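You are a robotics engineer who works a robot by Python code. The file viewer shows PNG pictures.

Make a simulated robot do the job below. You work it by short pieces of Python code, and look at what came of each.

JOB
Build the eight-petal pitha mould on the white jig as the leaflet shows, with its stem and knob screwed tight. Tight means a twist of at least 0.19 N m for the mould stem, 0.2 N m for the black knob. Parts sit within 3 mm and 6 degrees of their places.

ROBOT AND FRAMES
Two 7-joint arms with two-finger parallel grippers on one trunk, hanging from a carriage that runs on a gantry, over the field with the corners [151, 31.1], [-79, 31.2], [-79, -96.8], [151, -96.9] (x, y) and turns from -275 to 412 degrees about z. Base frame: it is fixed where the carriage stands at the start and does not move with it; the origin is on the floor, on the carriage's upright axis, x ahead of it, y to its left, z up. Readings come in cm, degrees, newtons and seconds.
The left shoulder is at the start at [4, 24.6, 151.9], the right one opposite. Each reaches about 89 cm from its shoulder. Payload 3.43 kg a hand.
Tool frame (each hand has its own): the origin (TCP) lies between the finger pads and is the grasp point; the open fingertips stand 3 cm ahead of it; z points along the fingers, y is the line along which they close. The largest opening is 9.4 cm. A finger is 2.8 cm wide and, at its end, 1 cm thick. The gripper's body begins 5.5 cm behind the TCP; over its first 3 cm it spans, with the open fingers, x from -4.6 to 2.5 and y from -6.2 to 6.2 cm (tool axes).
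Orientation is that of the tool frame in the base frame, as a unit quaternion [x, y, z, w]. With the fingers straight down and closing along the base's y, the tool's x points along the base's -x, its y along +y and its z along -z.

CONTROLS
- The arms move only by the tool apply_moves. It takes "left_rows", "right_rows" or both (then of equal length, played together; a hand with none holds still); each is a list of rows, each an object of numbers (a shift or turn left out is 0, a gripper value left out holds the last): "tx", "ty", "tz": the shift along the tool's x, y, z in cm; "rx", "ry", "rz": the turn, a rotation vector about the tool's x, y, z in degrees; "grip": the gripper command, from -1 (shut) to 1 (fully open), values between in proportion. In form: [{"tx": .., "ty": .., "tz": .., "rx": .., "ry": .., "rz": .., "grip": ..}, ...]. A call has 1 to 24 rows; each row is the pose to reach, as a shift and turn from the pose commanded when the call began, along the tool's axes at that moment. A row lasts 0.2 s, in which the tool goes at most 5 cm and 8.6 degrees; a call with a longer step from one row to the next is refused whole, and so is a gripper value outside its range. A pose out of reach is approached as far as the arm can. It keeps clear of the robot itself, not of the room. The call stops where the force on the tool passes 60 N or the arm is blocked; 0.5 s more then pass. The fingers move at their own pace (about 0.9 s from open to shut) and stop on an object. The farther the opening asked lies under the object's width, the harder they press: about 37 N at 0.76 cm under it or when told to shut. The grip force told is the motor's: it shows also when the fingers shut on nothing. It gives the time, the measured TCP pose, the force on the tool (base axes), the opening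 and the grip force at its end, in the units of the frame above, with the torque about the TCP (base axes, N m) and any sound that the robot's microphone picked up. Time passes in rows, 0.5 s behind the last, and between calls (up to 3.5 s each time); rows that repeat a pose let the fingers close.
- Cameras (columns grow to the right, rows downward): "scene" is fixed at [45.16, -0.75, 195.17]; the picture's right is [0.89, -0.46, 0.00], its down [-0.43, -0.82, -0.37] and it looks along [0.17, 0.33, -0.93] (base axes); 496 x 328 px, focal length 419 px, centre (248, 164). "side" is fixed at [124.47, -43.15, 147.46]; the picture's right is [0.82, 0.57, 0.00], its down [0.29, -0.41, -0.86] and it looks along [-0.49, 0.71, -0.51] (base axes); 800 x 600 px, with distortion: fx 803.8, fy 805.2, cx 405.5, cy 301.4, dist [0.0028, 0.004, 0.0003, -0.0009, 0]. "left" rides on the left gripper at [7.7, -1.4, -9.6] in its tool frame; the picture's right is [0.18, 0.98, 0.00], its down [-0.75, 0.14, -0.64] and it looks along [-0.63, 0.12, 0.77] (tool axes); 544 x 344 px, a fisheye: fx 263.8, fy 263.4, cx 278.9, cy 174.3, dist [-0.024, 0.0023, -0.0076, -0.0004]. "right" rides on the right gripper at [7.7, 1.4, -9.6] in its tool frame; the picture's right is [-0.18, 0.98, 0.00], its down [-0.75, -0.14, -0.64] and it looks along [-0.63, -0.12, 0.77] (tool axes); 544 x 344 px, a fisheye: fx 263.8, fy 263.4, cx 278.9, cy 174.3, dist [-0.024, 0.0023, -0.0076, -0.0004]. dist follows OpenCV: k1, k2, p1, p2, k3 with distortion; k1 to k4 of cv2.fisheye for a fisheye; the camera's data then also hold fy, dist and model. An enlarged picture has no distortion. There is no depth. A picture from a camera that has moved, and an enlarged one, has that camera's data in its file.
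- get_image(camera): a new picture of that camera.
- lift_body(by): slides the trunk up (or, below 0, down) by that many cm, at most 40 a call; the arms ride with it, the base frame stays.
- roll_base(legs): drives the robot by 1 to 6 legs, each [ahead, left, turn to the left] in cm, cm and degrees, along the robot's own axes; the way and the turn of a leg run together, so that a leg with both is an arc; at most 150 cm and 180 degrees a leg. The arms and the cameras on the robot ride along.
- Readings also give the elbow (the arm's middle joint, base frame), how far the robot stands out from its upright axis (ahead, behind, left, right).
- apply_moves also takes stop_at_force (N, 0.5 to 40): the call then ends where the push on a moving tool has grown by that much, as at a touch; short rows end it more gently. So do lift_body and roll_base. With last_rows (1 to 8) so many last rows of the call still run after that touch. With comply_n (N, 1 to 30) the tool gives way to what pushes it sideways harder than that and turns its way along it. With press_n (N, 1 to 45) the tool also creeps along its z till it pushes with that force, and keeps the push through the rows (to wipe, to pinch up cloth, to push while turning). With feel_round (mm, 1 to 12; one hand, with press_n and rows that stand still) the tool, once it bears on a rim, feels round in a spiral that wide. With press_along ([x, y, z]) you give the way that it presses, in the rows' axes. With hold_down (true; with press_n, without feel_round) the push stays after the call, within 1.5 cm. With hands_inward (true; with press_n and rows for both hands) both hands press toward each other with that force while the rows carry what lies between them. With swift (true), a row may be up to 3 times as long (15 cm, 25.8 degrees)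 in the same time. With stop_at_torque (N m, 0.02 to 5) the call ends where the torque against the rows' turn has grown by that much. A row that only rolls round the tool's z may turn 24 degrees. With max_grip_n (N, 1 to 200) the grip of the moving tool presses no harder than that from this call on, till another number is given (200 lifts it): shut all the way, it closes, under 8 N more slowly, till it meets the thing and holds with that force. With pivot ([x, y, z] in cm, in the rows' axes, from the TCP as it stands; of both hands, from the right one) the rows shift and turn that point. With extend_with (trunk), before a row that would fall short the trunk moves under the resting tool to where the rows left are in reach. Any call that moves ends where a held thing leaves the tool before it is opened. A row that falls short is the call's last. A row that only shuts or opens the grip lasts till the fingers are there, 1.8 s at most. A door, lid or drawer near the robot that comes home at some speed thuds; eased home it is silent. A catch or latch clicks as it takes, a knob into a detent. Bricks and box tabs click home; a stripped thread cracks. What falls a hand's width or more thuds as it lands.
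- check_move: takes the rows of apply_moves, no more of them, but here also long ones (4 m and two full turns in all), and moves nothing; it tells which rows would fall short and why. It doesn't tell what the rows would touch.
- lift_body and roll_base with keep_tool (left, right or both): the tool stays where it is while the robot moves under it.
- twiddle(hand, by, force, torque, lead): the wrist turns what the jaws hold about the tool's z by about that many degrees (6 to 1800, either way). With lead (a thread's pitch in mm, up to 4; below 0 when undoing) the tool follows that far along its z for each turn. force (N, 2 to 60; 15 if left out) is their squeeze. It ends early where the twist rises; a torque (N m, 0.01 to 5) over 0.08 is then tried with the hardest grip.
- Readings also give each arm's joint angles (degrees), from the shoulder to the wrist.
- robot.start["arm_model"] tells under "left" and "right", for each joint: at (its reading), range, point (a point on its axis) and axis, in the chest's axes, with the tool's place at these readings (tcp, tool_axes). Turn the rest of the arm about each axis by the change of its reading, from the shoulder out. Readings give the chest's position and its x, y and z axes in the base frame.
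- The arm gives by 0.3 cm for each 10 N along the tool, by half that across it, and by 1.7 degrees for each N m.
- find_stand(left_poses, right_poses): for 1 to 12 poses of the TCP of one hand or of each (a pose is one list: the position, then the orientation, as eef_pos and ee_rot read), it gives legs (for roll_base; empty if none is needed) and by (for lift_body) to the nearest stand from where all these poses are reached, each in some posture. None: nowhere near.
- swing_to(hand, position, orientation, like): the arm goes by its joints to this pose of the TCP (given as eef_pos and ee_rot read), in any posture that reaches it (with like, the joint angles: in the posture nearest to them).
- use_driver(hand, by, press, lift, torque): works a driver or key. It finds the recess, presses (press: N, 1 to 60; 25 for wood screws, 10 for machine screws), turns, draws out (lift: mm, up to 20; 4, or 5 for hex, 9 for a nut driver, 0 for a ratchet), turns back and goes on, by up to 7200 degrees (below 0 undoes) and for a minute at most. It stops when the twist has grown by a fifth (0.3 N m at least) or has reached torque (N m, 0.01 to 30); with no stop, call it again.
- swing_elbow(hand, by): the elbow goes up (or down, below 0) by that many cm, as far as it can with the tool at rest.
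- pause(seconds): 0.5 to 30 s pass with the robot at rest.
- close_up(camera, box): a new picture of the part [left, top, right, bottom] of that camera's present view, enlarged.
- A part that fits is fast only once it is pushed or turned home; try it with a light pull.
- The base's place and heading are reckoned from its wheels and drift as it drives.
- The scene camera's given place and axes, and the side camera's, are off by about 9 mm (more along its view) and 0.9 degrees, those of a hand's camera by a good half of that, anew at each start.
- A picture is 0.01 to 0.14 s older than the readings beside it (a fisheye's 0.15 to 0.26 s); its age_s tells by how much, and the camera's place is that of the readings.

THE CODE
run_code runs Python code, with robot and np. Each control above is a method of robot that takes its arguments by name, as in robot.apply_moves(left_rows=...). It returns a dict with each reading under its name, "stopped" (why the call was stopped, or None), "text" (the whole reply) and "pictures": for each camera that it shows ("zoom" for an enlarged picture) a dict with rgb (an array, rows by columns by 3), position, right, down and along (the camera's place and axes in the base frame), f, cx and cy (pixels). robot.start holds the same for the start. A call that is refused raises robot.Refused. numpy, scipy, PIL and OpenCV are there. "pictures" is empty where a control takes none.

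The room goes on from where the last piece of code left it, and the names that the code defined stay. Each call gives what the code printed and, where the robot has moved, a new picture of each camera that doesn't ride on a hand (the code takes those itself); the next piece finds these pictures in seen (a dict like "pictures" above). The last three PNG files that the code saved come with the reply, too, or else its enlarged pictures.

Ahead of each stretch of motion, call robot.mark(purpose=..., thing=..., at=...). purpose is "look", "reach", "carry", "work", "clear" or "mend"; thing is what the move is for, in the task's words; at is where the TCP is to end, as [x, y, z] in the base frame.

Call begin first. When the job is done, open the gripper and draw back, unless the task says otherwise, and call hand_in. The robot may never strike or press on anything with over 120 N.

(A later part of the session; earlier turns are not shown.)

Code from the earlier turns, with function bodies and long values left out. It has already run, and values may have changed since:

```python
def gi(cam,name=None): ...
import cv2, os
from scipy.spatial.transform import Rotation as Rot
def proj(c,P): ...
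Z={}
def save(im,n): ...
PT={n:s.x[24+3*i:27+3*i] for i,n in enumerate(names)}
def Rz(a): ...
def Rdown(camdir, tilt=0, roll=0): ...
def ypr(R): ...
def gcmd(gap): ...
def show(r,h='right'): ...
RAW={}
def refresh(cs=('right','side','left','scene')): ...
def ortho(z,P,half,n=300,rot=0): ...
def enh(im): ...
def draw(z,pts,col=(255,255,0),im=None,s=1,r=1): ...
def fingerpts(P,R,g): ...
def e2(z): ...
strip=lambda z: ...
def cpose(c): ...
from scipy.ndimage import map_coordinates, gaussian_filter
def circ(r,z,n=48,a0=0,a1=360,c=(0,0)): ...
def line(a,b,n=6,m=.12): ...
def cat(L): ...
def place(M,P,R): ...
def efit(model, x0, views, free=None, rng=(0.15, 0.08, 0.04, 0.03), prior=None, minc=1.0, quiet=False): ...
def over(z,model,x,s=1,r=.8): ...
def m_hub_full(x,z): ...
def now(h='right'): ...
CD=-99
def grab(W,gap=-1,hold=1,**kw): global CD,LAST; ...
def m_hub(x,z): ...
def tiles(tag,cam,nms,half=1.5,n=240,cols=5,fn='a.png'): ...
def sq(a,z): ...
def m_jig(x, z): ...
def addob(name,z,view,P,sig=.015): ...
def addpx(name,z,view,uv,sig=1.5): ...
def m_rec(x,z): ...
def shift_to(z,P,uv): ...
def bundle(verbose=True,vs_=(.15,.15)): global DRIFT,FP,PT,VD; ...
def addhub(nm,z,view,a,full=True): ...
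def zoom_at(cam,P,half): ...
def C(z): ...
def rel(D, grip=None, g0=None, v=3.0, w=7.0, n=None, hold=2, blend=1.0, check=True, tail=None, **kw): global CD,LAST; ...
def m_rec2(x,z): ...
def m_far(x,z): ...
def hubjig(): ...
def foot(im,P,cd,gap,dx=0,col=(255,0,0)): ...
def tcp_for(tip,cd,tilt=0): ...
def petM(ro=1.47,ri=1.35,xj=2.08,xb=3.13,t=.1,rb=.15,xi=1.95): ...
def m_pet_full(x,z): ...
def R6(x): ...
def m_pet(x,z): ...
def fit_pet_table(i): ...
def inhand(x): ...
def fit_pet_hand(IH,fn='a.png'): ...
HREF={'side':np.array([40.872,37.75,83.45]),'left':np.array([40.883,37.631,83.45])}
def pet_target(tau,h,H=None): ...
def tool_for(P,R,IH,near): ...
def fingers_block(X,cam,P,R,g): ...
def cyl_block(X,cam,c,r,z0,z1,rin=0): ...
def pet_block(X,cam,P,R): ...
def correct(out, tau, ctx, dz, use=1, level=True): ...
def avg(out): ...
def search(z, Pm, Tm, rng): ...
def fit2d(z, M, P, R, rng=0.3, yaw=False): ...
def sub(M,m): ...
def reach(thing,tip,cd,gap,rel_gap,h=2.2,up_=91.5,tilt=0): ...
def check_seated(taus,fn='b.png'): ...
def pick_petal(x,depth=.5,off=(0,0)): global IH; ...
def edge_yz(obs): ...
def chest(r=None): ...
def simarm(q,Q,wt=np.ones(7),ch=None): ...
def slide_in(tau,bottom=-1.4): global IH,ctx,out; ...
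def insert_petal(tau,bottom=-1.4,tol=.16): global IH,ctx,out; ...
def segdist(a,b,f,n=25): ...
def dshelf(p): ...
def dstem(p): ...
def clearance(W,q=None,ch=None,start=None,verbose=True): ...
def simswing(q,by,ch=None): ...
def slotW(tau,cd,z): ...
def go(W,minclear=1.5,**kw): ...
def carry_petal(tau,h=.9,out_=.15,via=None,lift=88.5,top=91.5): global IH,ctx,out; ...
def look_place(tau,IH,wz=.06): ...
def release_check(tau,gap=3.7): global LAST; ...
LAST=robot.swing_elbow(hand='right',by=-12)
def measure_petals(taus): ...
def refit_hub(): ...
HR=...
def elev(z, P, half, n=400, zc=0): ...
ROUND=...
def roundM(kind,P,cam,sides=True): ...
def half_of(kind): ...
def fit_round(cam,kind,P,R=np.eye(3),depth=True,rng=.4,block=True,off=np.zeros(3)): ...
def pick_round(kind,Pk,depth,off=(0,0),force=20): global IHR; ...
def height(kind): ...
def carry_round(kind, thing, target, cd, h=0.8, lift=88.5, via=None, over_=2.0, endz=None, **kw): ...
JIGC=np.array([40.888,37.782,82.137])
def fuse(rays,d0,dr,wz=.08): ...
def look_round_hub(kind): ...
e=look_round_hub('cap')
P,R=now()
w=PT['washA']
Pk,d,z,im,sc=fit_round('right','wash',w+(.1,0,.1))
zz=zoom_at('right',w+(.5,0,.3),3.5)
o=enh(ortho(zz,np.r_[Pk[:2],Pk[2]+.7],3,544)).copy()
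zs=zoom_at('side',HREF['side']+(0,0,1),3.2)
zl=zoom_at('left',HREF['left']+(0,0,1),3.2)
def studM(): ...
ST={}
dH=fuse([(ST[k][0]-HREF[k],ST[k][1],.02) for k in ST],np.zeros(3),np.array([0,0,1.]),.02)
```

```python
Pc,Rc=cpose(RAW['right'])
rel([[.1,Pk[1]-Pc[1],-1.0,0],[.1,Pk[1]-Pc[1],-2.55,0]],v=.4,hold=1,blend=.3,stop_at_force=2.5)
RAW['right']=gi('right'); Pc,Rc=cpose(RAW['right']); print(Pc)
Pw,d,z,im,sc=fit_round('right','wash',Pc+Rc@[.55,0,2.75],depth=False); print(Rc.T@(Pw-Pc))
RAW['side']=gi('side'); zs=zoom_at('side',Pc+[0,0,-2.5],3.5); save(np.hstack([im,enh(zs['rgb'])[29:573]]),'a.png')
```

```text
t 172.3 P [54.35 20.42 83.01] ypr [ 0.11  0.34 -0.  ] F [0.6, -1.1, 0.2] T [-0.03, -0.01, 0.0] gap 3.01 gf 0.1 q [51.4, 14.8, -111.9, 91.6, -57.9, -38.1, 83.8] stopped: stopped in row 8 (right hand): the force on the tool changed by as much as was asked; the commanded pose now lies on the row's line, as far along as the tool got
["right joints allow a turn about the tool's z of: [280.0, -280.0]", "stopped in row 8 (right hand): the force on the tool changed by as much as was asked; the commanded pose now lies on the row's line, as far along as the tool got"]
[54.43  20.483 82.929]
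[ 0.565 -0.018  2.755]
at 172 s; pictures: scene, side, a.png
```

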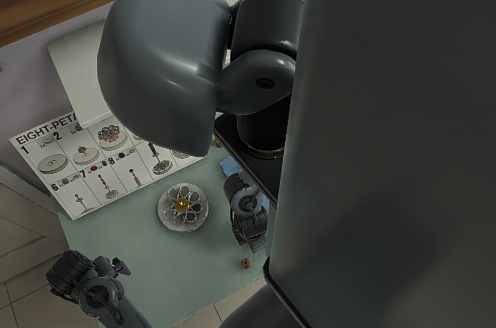

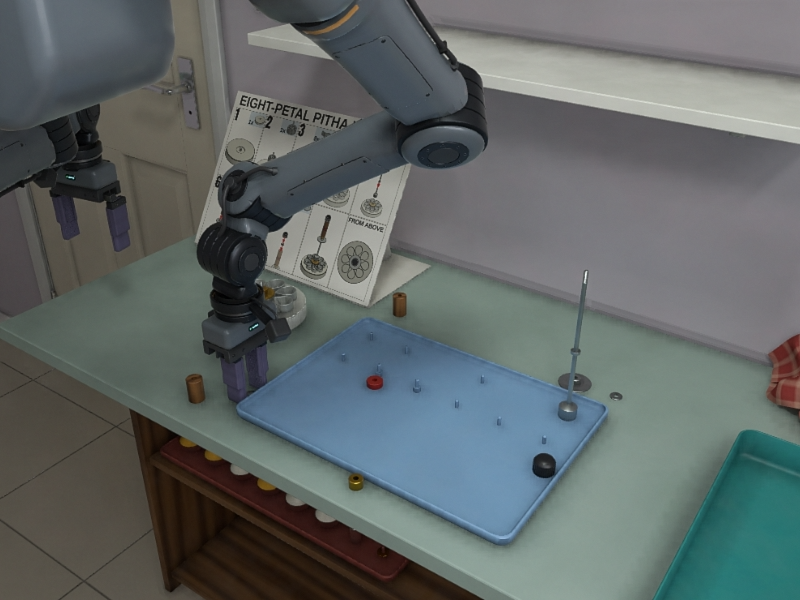

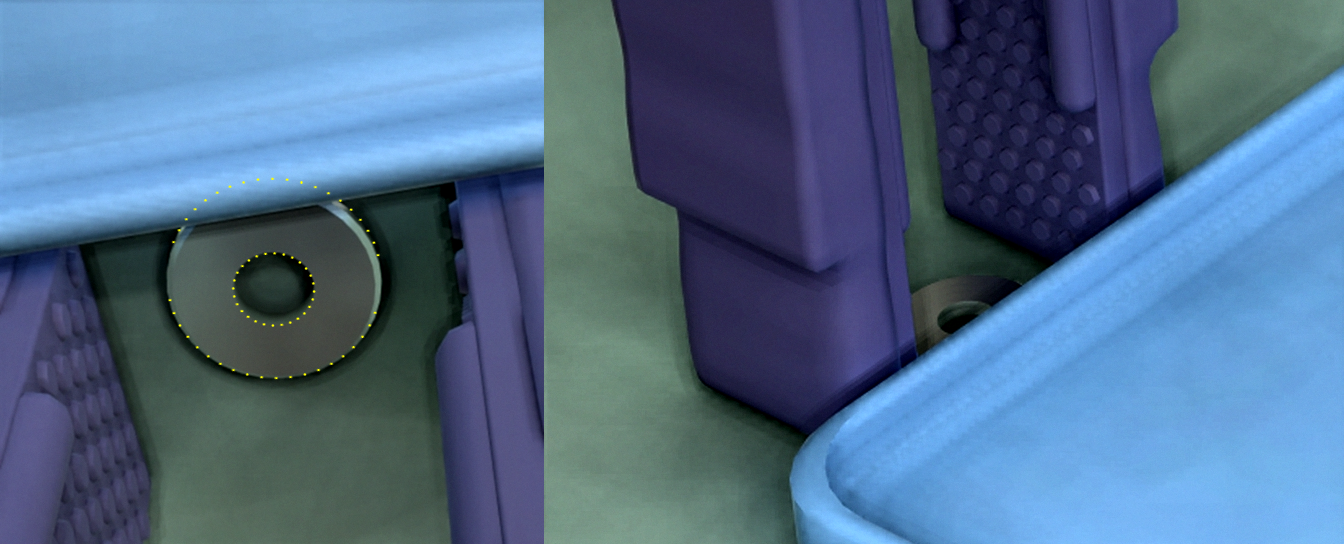

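```python
LAST=robot.apply_moves(right_rows=[{'grip':-1}],max_grip_n=15); show(LAST)
RAW['right']=gi('right'); Pc,Rc=cpose(RAW['right'])
Pw,d,z,im,sc=fit_round('right','wash',Pc+Rc@[.55,0,2.75],depth=False); IHR=Rc.T@(Pw-Pc); print(IHR); save(im,'c.png')
if 1.55<LAST['right_finger_gap']<1.9:
    if carry_round('wash','washer',HR+[0,0,2.435],-75,h=1.0,lift=87,over_=.5,via=[[47,31,90.3,-55]],minclear=1.0):
        RAW['right']=gi('right'); Pc,Rc=cpose(RAW['right']); z=zoom_at('right',Pc+Rc@[.5,0,4],2.8); RAW['side']=gi('side'); zs=zoom_at('side',HREF['side']+(0,0,2.6),3)
        save(np.hstack([enh(z['rgb']),enh(zs['rgb'])[29:573]]),'a.png')
```

```text
t 173.6 P [54.21 20.51 83.12] ypr [ 0.11  0.34 -0.  ] F [-0.1, 0.1, 0.3] T [0.02, 0.01, -0.02] gap 1.59 gf 14.3 q [51.4, 14.7, -111.9, 91.5, -58.0, -37.9, 83.7] stopped: None
[0.658 0.014 2.809]
to [40.907 38.457 90.034]
forecast clear [ 1.2 19.4] q [ 57.  -5. -88.  50. -71. -28. 135.]
t 176.9 P [40.79 38.34 90.27] ypr [-74.72  -0.2   -0.3 ] F [-0.6, -0.6, -0.6] T [0.01, 0.0, 0.04] gap 1.58 gf 13.9 q [55.9, -5.1, -85.8, 49.9, -71.1, -29.7, 134.1] stopped: None
elbow [67.0, 29.53, 125.67] ["right joints allow a turn about the tool's z of: [100.0, -350.0]"]
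at 177 s; pictures: scene, side, c.png, a.png
```

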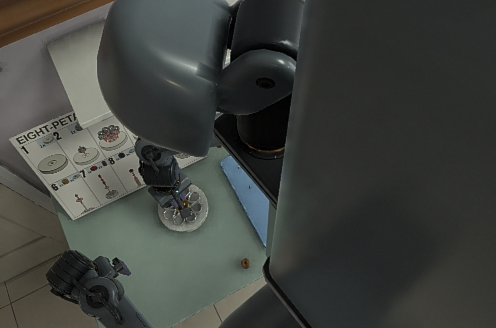

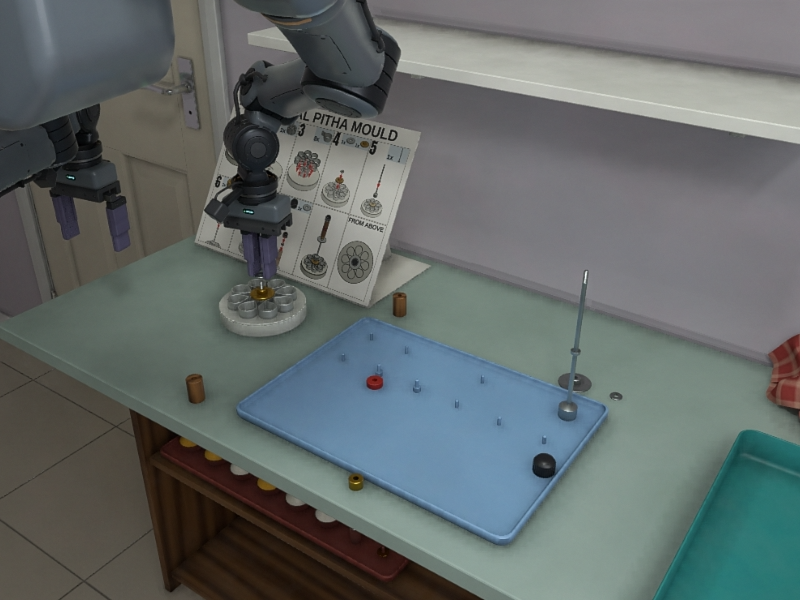

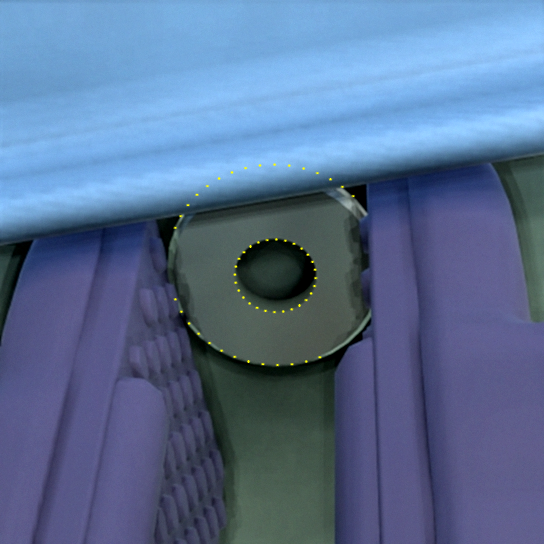

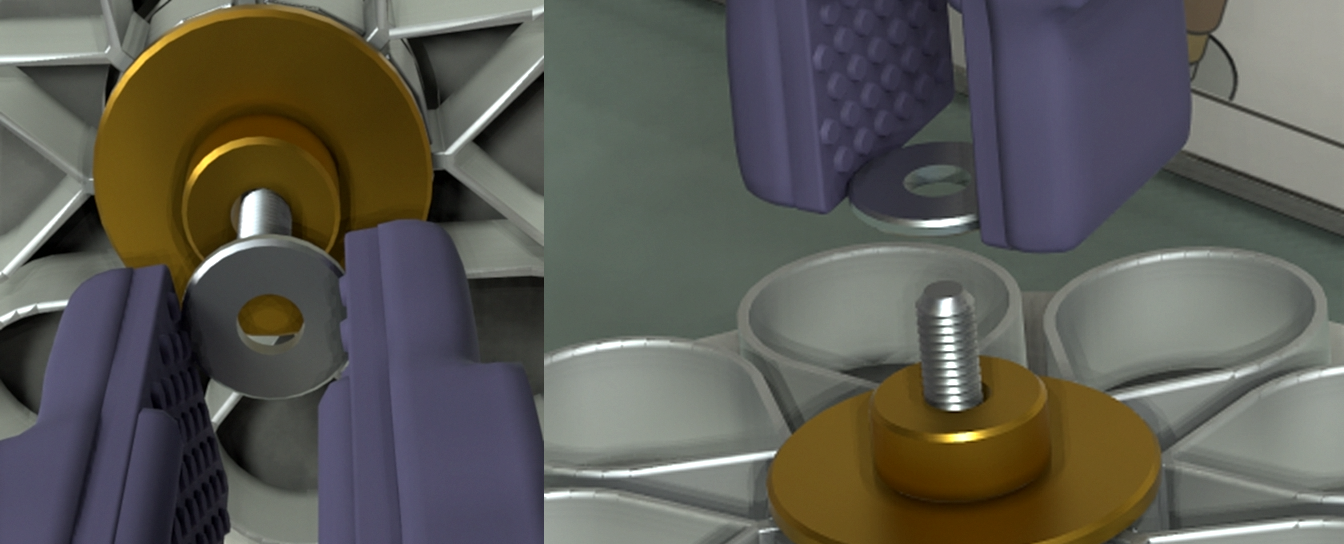

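```python
def rodM(P,cam,z0,z1,r=.29,n=10,top=.2):
    a=np.degrees(np.arctan2(*(cam-np.array(P))[1::-1])); b=np.degrees(np.arccos(r/np.linalg.norm((cam-np.array(P))[:2]))); L=[circ(top,0,20)] if top else []
    for s_ in(1,-1): p=Rz(a+s_*b)@[r,0,0]; L.append(line(p+[0,0,z0],p+[0,0,z1],n,.02))
    return cat(L)
def see_stud():
    RAW['side']=gi('side'); RAW['left']=gi('left'); o={}; ims=[]
    for cn in('side','left'):
        T=HREF[cn]+[0,0,2.435]; z=zoom_at(cn,T-[0,0,.3],2.3); M=rodM(T,C(z)['position'],-.25,-.95); a=fit2d(z,M,T,np.eye(3),.2); o[cn]=(a[0]-T,a[1],.02); print(cn,a[0]-T,round(a[3],2))
        im=draw(e2(z),place(M,a[0],np.eye(3))[0],r=.7); ims.append(im[29:573,128:672] if cn=='side' else im)
    save(np.hstack(ims),'b.png'); return fuse(list(o.values()),np.zeros(3),np.array([0,0,1.]),.02)
dH=see_stud(); print('stud moved',dH)
Pc,Rc=cpose(RAW['right']); g=LAST['right_finger_gap']
zw=zoom_at('right',Pc+Rc@IHR,1.7); M=cat([circ(.335,0,28),circ(.83,0,16,-75-50,-75+50),circ(.88,-.05,16,105-45,105+45)])
P0_=fit2d(zw,M,Pc+Rc@IHR,np.eye(3),.3)[0]; mw=lambda x,z:place(M,x[:3],Rot.from_euler('xy',x[3:5],degrees=True).as_matrix())
xw=efit(mw,[*P0_,0,0],[zw],rng=(.05,.04,.03)); print('in tool',Rc.T@(xw[:3]-Pc))
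save(over(zw,mw,xw,2),'a.png')
```

```text
side [ 0.07  -0.064 -0.178] 1.73
left [ 0.03  -0.016  0.015] 2.7
stud moved [ 0.084 -0.037 -0.058]
fit [41.024 37.751 87.388  1.102  1.274] sd [0.002 0.033 0.062 0.64  0.66 ] n [59] med 0.31 inl 0.9
in tool [0.711 0.029 2.709]
at 177 s; pictures: b.png, a.png
```

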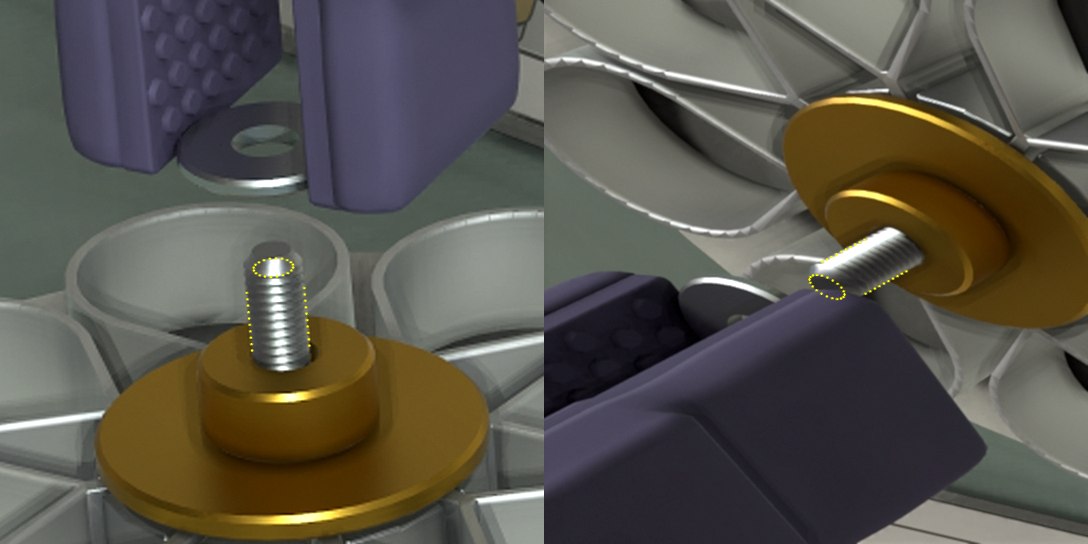

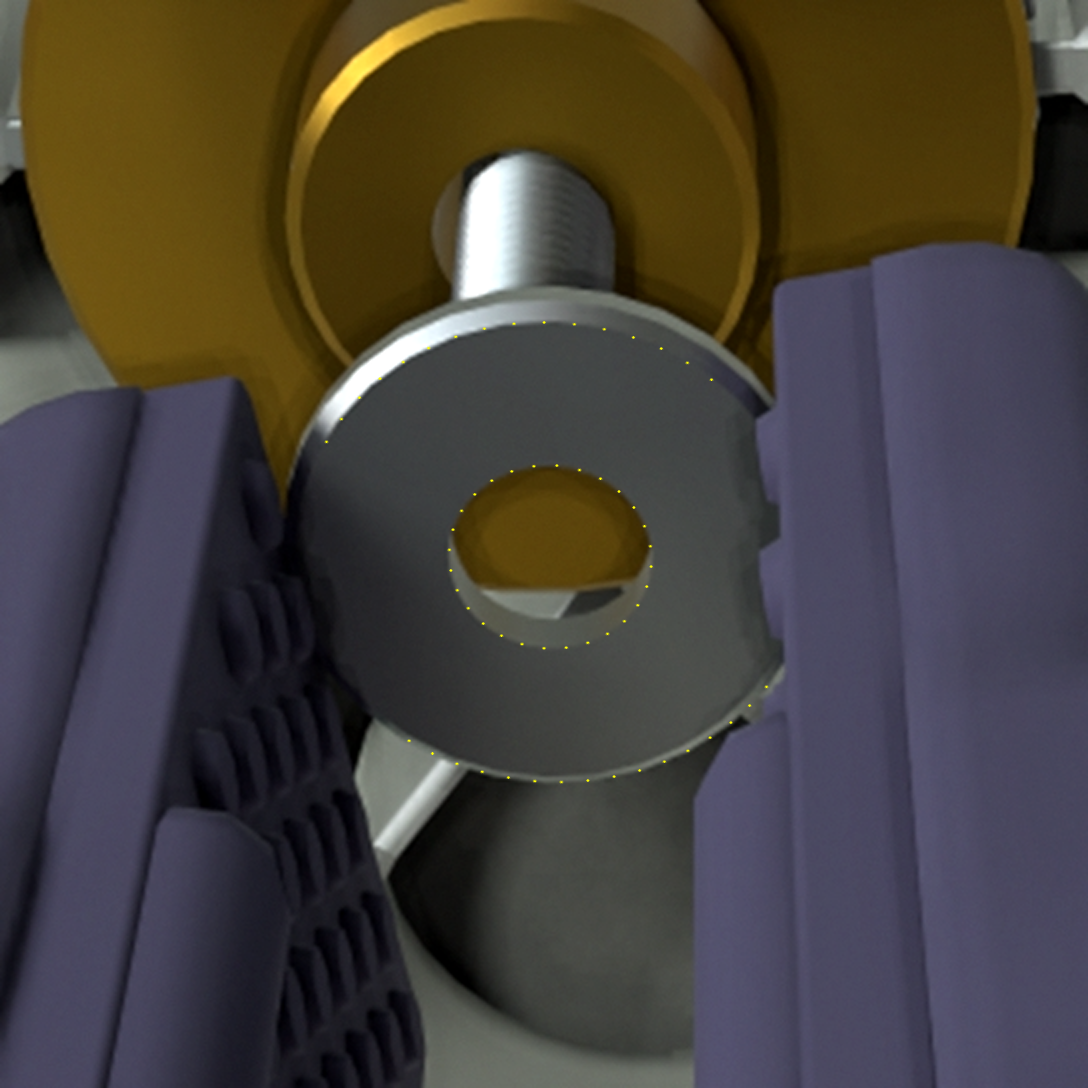

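```python
for k in HREF: HREF[k]=HREF[k]+[.024,-.021,0]
HR=HR+[.024,-.021,0]; IHR=np.array([.685,.025,2.76]); ROUND['wash']=[(.335,0,'f'),(.88,-.05,'far'),(.89,-.17,'near')]
e=look_round_hub('wash'); os.replace('a.png','b.png')
rel([[-e[0],-e[1],-(e[2]-.35),0]]); e=look_round_hub('wash')
```

```text
fit [41.141 37.703 82.312] sd [0.005 0.004 0.013] n [72] med 0.21 inl 1.0
  side vs hand camera [ 0.087  0.038 -0.069] score 1.71
  left vs hand camera [-0.035  0.103  0.071] score 2.85
hole from stud top: hand [-0.112  0.035  1.072] all [-0.089  0.121  1.027] in hand [0.68  0.022 2.757] hub seen [41.133 37.748 83.622]
t 178.0 P [40.87 38.15 89.41] ypr [-74.72  -0.04  -0.32] F [-0.4, 1.0, 0.7] T [-0.03, 0.01, -0.02] gap 1.58 gf 13.8 q [55.3, -5.2, -86.2, 49.2, -70.1, -29.7, 133.3] stopped: None
["right joints allow a turn about the tool's z of: [100.0, -350.0]"]
fit [41.128 37.648 82.253] sd [0.005 0.004 0.013] n [70] med 0.24 inl 1.0
  side vs hand camera [ 0.043 -0.015 -0.079] score 1.84
  left vs hand camera [-0.01   0.071  0.062] score 3.29
hole from stud top: hand [ 0.043 -0.124  0.359] all [ 0.058 -0.083  0.328] in hand [0.681 0.023 2.758] hub seen [41.12  37.693 83.563]
at 178 s; pictures: scene, side, b.png, a.png
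```

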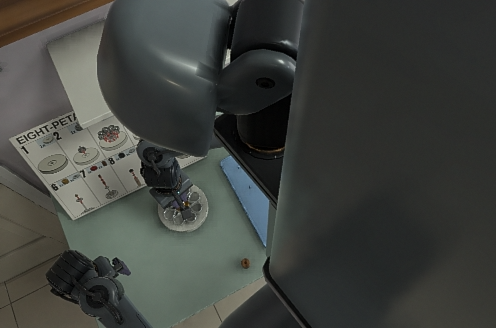

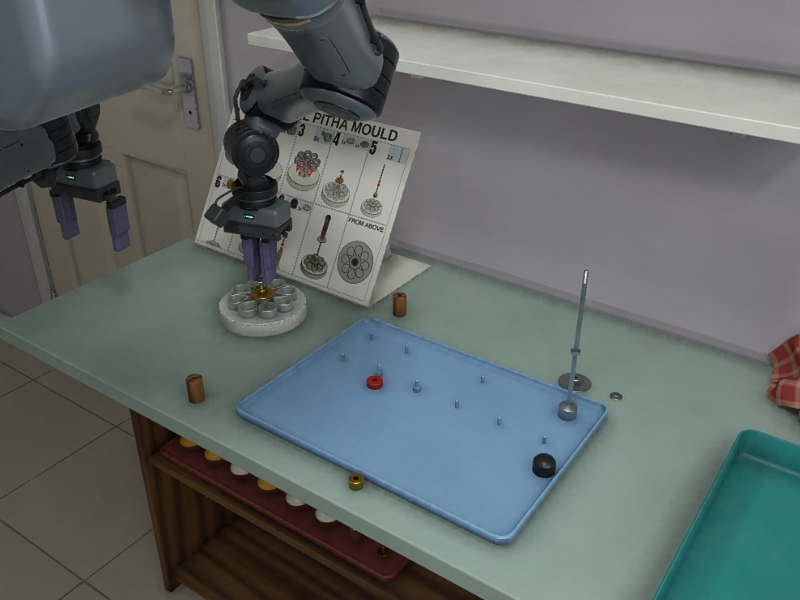

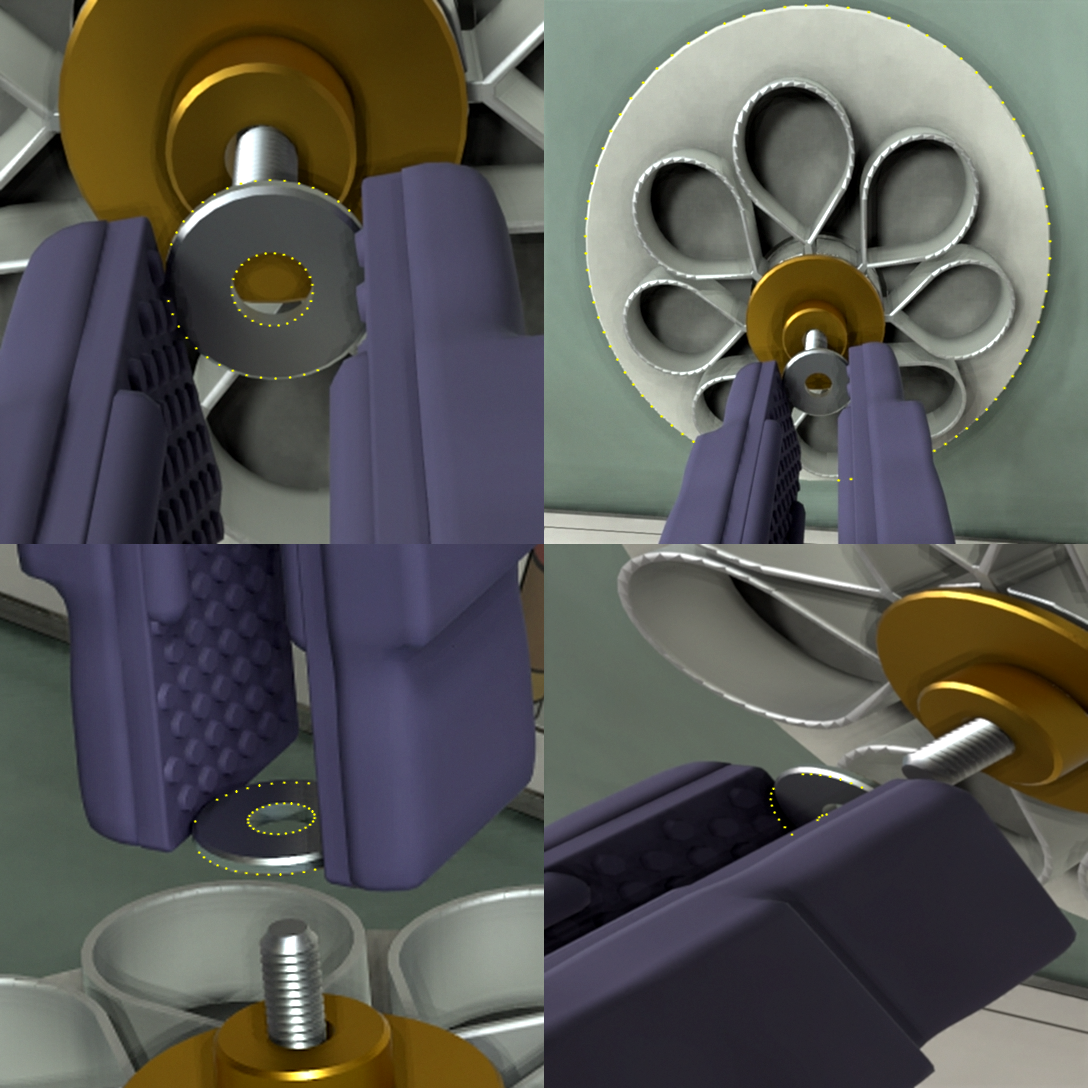

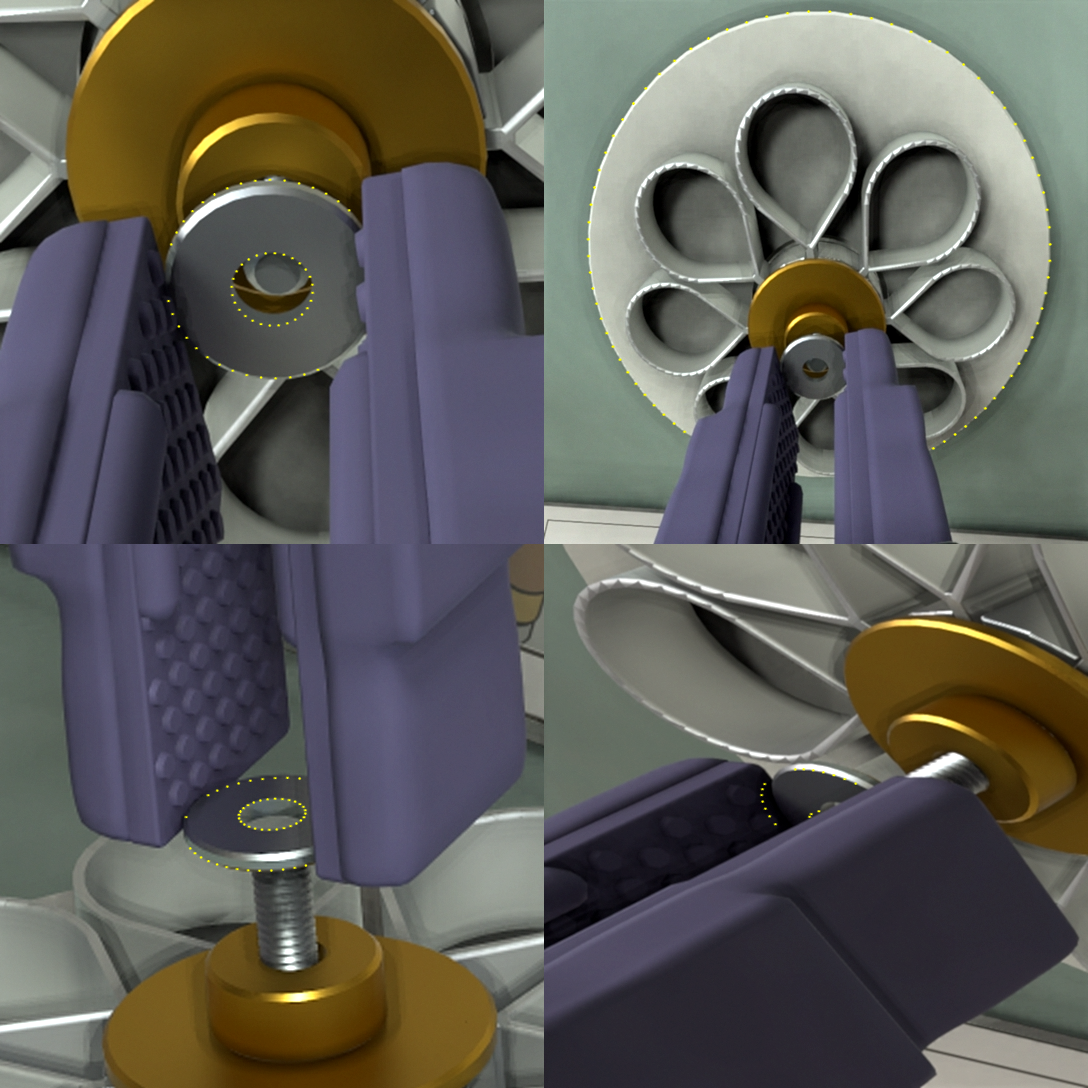

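```python
rel([[-.075,.085,-.05,0],[-.08,.085,-(.33+1.18+.1),0]],v=.3,blend=.05,stop_at_force=2.5); e=look_round_hub('wash')
```

```text
t 179.4 P [40.81 38.22 89.26] ypr [-74.72  -0.04  -0.32] F [-0.4, -1.1, -0.5] T [0.01, 0.0, 0.04] gap 1.58 gf 14.0 q [55.2, -5.8, -86.4, 47.9, -69.5, -29.5, 132.4] stopped: stopped in row 4 (right hand): the force on the tool changed by as much as was asked; the commanded pose now lies on the row's line, as far along as the tool got
["right joints allow a turn about the tool's z of: [110.0, -350.0]", "stopped in row 4 (right hand): the force on the tool changed by as much as was asked; the commanded pose now lies on the row's line, as far along as the tool got"]
fit [41.024 37.76  82.336] sd [0.005 0.004 0.012] n [70] med 0.23 inl 1.0
  side vs hand camera [ 0.027 -0.027 -0.073] score 1.42
  left vs hand camera [-0.013  0.069  0.055] score 3.27
hole from stud top: hand [-0.058 -0.039  0.036] all [-0.052 -0.007  0.009] in hand [0.683 0.022 2.759] hub seen [41.017 37.806 83.646]
at 179 s; pictures: scene, side, a.png
```

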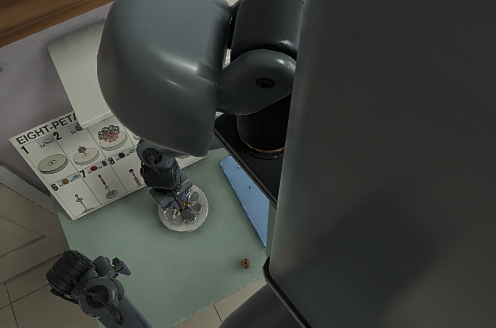

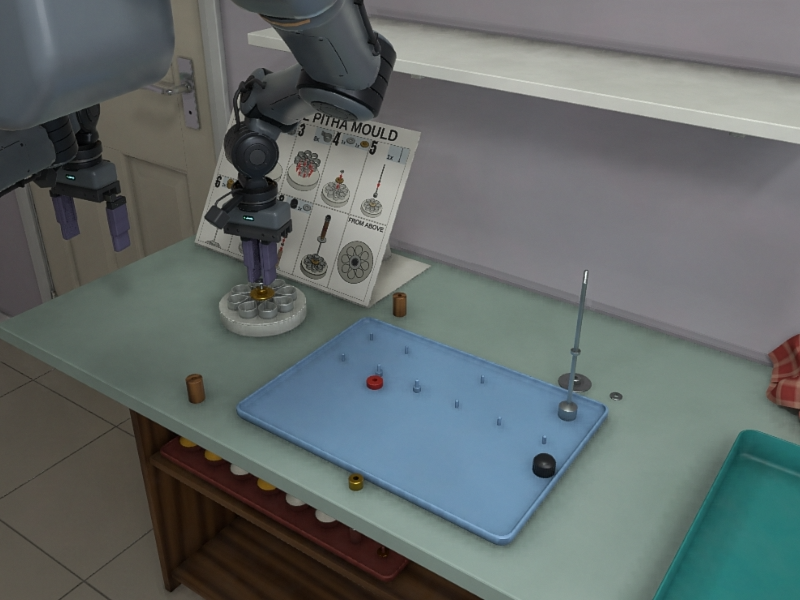

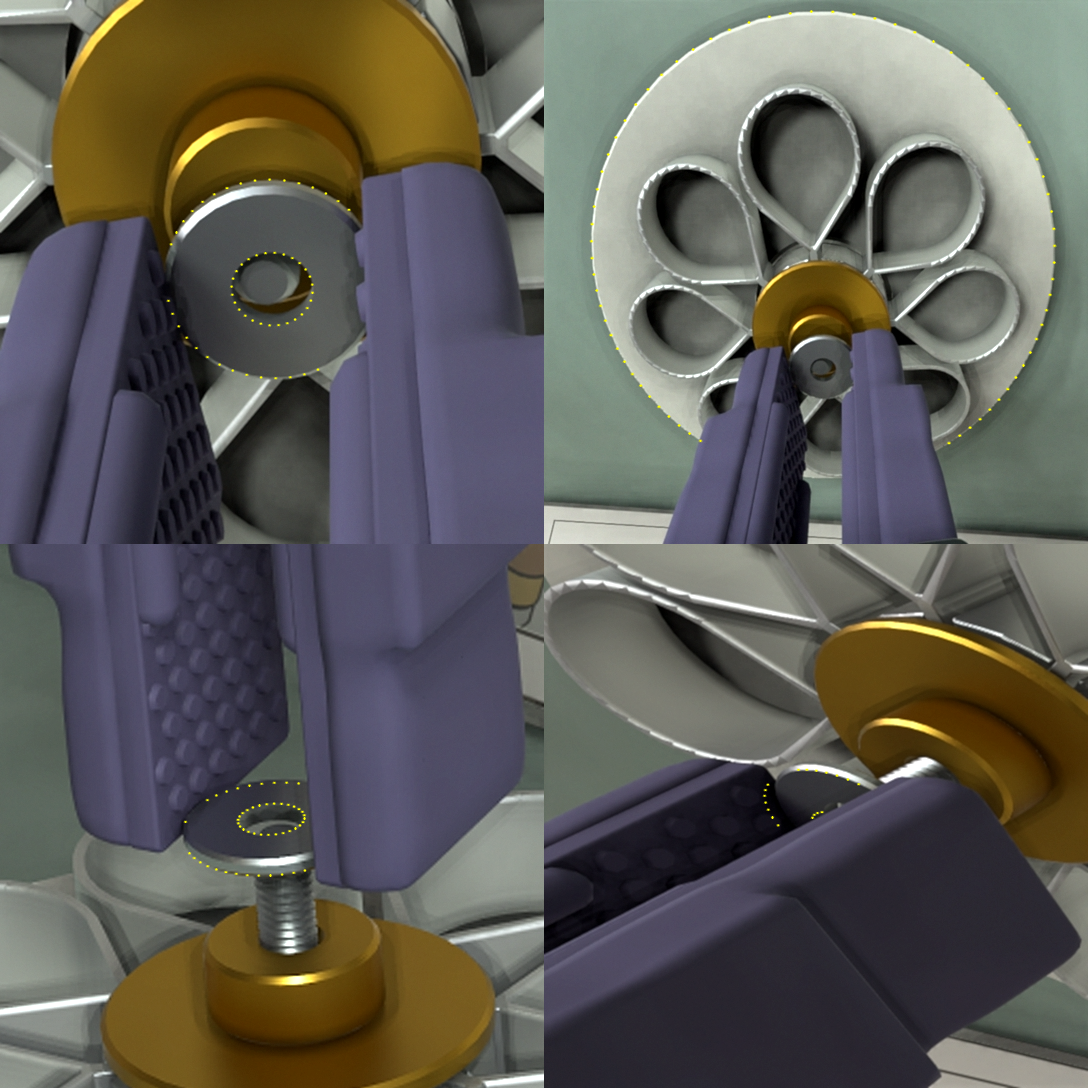

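```python
rel([[.055,.022,0,0],[.055,.022,-1.3,0]],v=.25,blend=.02,stop_at_force=3.5); e=look_round_hub('wash')
```

```text
t 181.4 P [40.88 38.32 88.01] ypr [-74.72  -0.04  -0.32] F [-0.7, 0.7, 0.5] T [0.0, -0.01, -0.04] gap 1.58 gf 14.4 q [54.4, -6.5, -86.9, 45.5, -67.6, -29.1, 130.5] stopped: stopped in row 8 (right hand): the force on the tool changed by as much as was asked; the commanded pose now lies on the row's line, as far along as the tool got
["right joints allow a turn about the tool's z of: [110.0, -340.0]", "stopped in row 8 (right hand): the force on the tool changed by as much as was asked; the commanded pose now lies on the row's line, as far along as the tool got"]
fit [41.172 37.657 82.293] sd [0.005 0.005 0.012] n [68] med 0.24 inl 1.0
  side vs hand camera [ 0.04  -0.024 -0.084] score 1.57
  left vs hand camera [0.007 0.069 0.074] score 3.75
hole from stud top: hand [-0.037 -0.003 -1.055] all [-0.016  0.028 -1.078] in hand [0.671 0.018 2.752] hub seen [41.164 37.703 83.603]
at 181 s; pictures: scene, side, a.png
```

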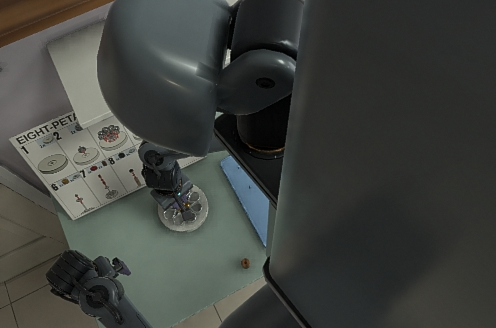

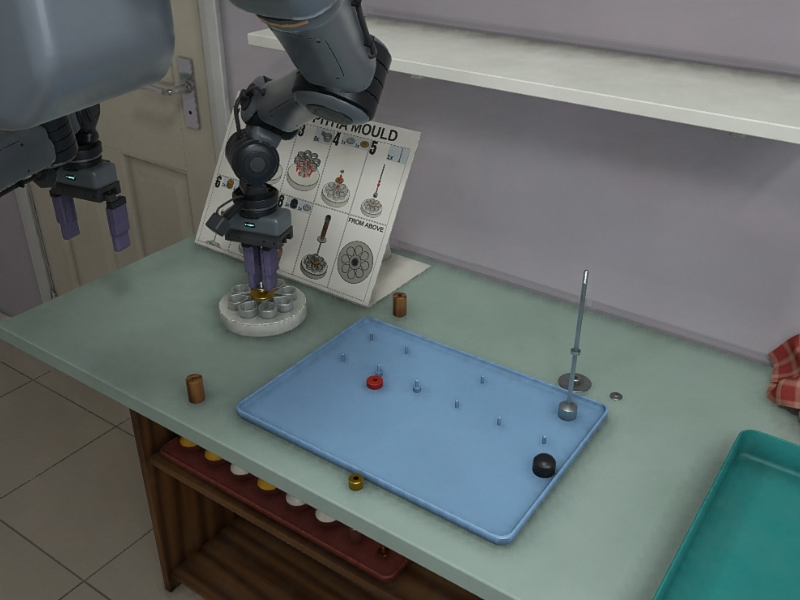

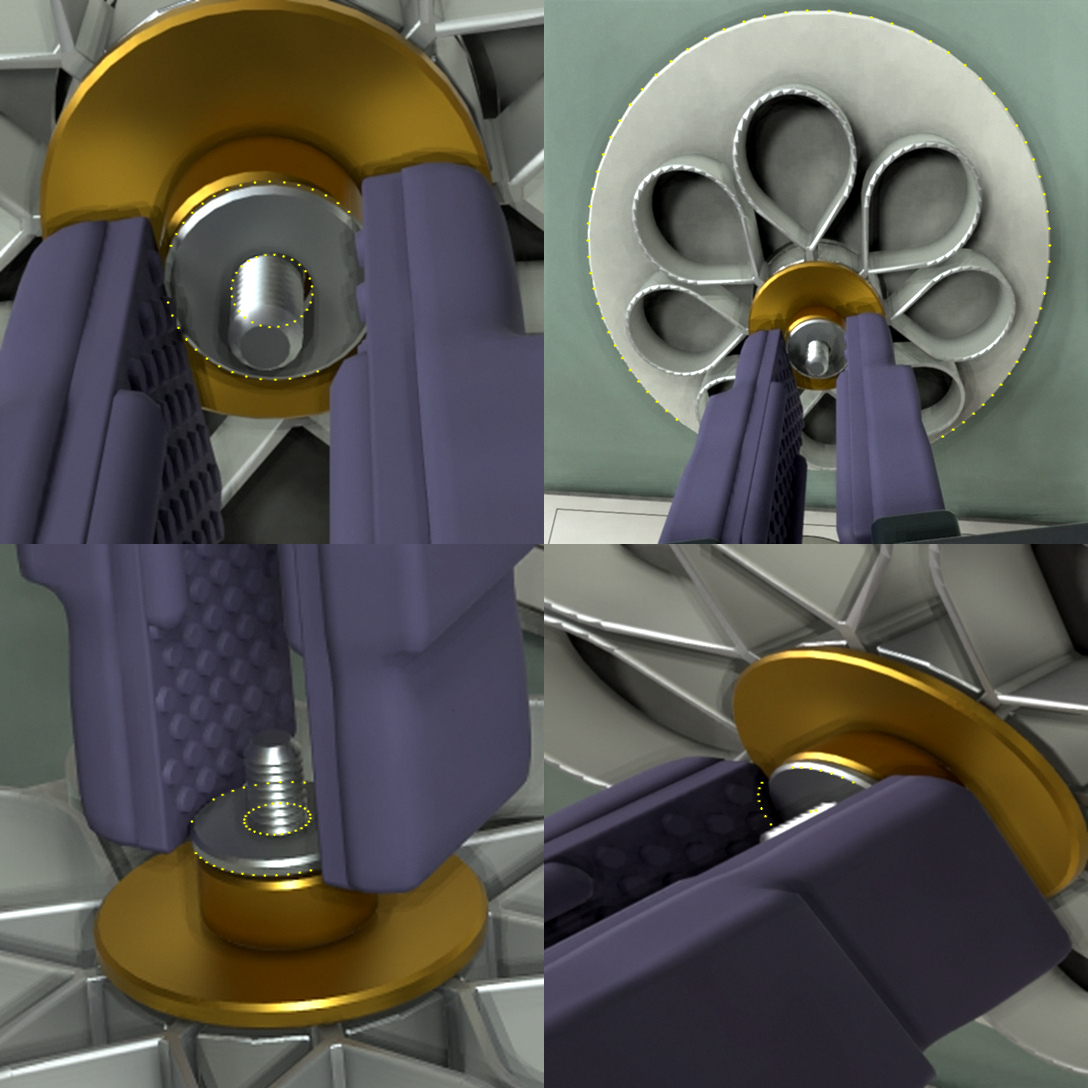

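```python
def pitch_of(z,P,z0,z1):
    c=C(z); d=(np.array(P)-c['position'])*[1,1,0]; d/=np.linalg.norm(d); zz=np.linspace(z0,z1,400)
    uv=proj(c,np.array(P)-d*.29+zz[:,None]*[0,0,1]); g=z['rgb'].astype(float).mean(2); s=map_coordinates(g,[uv[:,1],uv[:,0]],order=1); s=s-gaussian_filter(s,25)
    ps=np.linspace(.06,.3,300); return ps[np.argmax([abs((s*np.exp(2j*np.pi*zz/p)).sum()) for p in ps])]
print('stud pitch',pitch_of(Z['hub_side'],PT['stud'],-2.2,-.3))
RAW['side']=gi('side'); zt=zoom_at('side',PT['stem']-(0,0,1),2.); print('stem pitch',pitch_of(zt,PT['stem'],-1.6,-.3)); save(zt['rgb'],'a.png')
cp,cR=chest(); P,R=now(); S_=PT['stem']
for dz in(4,6):
    ch=(cp+[0,0,dz],cR); print('--- trunk +',dz)
    st=np.r_[P[:2],P[2],CD,0,0]; e1=[46,31,91,-80,0,0]
    q=clearance([[P[0],P[1],90.5,CD],e1])
    for by in(-11,-12,-13):
        q1=simswing(q,by); print(by,q1.round(0)); st=np.array(e1,float)+[0,0,dz,0,0,0]
        STEM_ON_TRAY=True; e=[S_[0],S_[1],101,-90,0,0]
        q2=clearance([[80,35,106,-90],[S_[0],S_[1]-.5,107.5,-90],e],q=q1,ch=ch,start=st)
        q3=clearance([[S_[0],S_[1],104,-90],[88,37.5,107.7,-90],[44,36,108,-90],[41.1,37.7,106,-90]],q=q2,ch=ch,start=np.array(e))
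```

```text
stud pitch 0.10013377926421405
stem pitch 0.10093645484949831
--- trunk + 4
shelf clear by 1.5 j5 at [41. 38. 90.]; stem clear by 22.6 elbow at [46. 31. 91.]; end q [ 50.   7. -84.  77. -79. -38. 154.] elbow [ 74.  29. 122.]
-11 [  8.  -8. -25.  82. -59. -95.  85.]
shelf clear by 1.4 j6 at [ 94.  41. 101.]; stem clear by 2.7 flange at [ 94.  41. 101.]; end q [   9.   -4.   46.   99.  -35. -106.   -1.] elbow [ 77.  11. 115.]
shelf clear by 1.4 j6 at [ 94.  41. 101.]; stem clear by 2.5 flange at [ 94.  41. 101.]; end q [  16.  -17.  -25.   85.  -26. -108.   64.] elbow [ 65.  12. 118.]
-12 [  4.  -3. -38.  89.   1. -94.  38.]
shelf clear by 1.4 j6 at [ 94.  41. 101.]; stem clear by 2.7 flange at [ 94.  41. 101.]; end q [   3.    2.   32.  101.    1. -105.  -23.] elbow [ 80.   8. 114.]
shelf clear by 1.4 j6 at [ 94.  41. 102.]; stem clear by 2.5 flange at [ 94.  41. 101.]; end q [  17.  -12.  -35.   87.    1. -107.   46.] elbow [ 67.  14. 117.]
-13 [  4.  -3. -38.  89.   1. -94.  38.]
shelf clear by 1.4 j6 at [ 94.  41. 101.]; stem clear by 2.7 flange at [ 94.  41. 101.]; end q [   3.    2.   32.  101.    1. -105.  -23.] elbow [ 80.   8. 114.]
shelf clear by 1.4 j6 at [ 94.  41. 102.]; stem clear by 2.5 flange at [ 94.  41. 101.]; end q [  17.  -12.  -35.   87.    1. -107.   46.] elbow [ 67.  14. 117.]
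--- trunk + 6
shelf clear by 1.5 j5 at [41. 38. 90.]; stem clear by 22.6 elbow at [46. 31. 91.]; end q [ 50.   7. -84.  77. -79. -38. 154.] elbow [ 74.  29. 122.]
-11 [  8.  -8. -25.  82. -59. -95.  85.]
shelf clear by 1.4 j6 at [ 94.  41. 101.]; stem clear by 2.7 flange at [ 94.  41. 101.]; end q [  11.   -3.   50.   95.  -49. -104.   10.] elbow [ 77.  12. 117.]
shelf clear by 1.4 j6 at [ 94.  41. 101.]; stem clear by 2.5 flange at [ 94.  41. 101.]; end q [  16.  -18.  -20.   80.  -43. -106.   77.] elbow [ 64.  13. 120.]
-12 [  4.  -3. -38.  89.   1. -94.  38.]
shelf clear by 1.4 j6 at [ 94.  41. 101.]; stem clear by 2.7 flange at [ 94.  41. 101.]; end q [   3.    2.   33.   98.   -0. -101.  -22.] elbow [ 80.   8. 116.]
shelf clear by 1.4 j6 at [ 94.  41. 101.]; stem clear by 2.5 flange at [ 94.  41. 101.]; end q [  17.  -12.  -35.   84.    1. -104.   46.] elbow [ 67.  13. 119.]
-13 [  4.  -3. -38.  89.   1. -94.  38.]
shelf clear by 1.4 j6 at [ 94.  41. 101.]; stem clear by 2.7 flange at [ 94.  41. 101.]; end q [   3.    2.   33.   98.   -0. -101.  -22.] elbow [ 80.   8. 116.]
shelf clear by 1.4 j6 at [ 94.  41. 101.]; stem clear by 2.5 flange at [ 94.  41. 101.]; end q [  17.  -12.  -35.   84.    1. -104.   46.] elbow [ 67.  13. 119.]
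at 181 s; pictures: a.png
```

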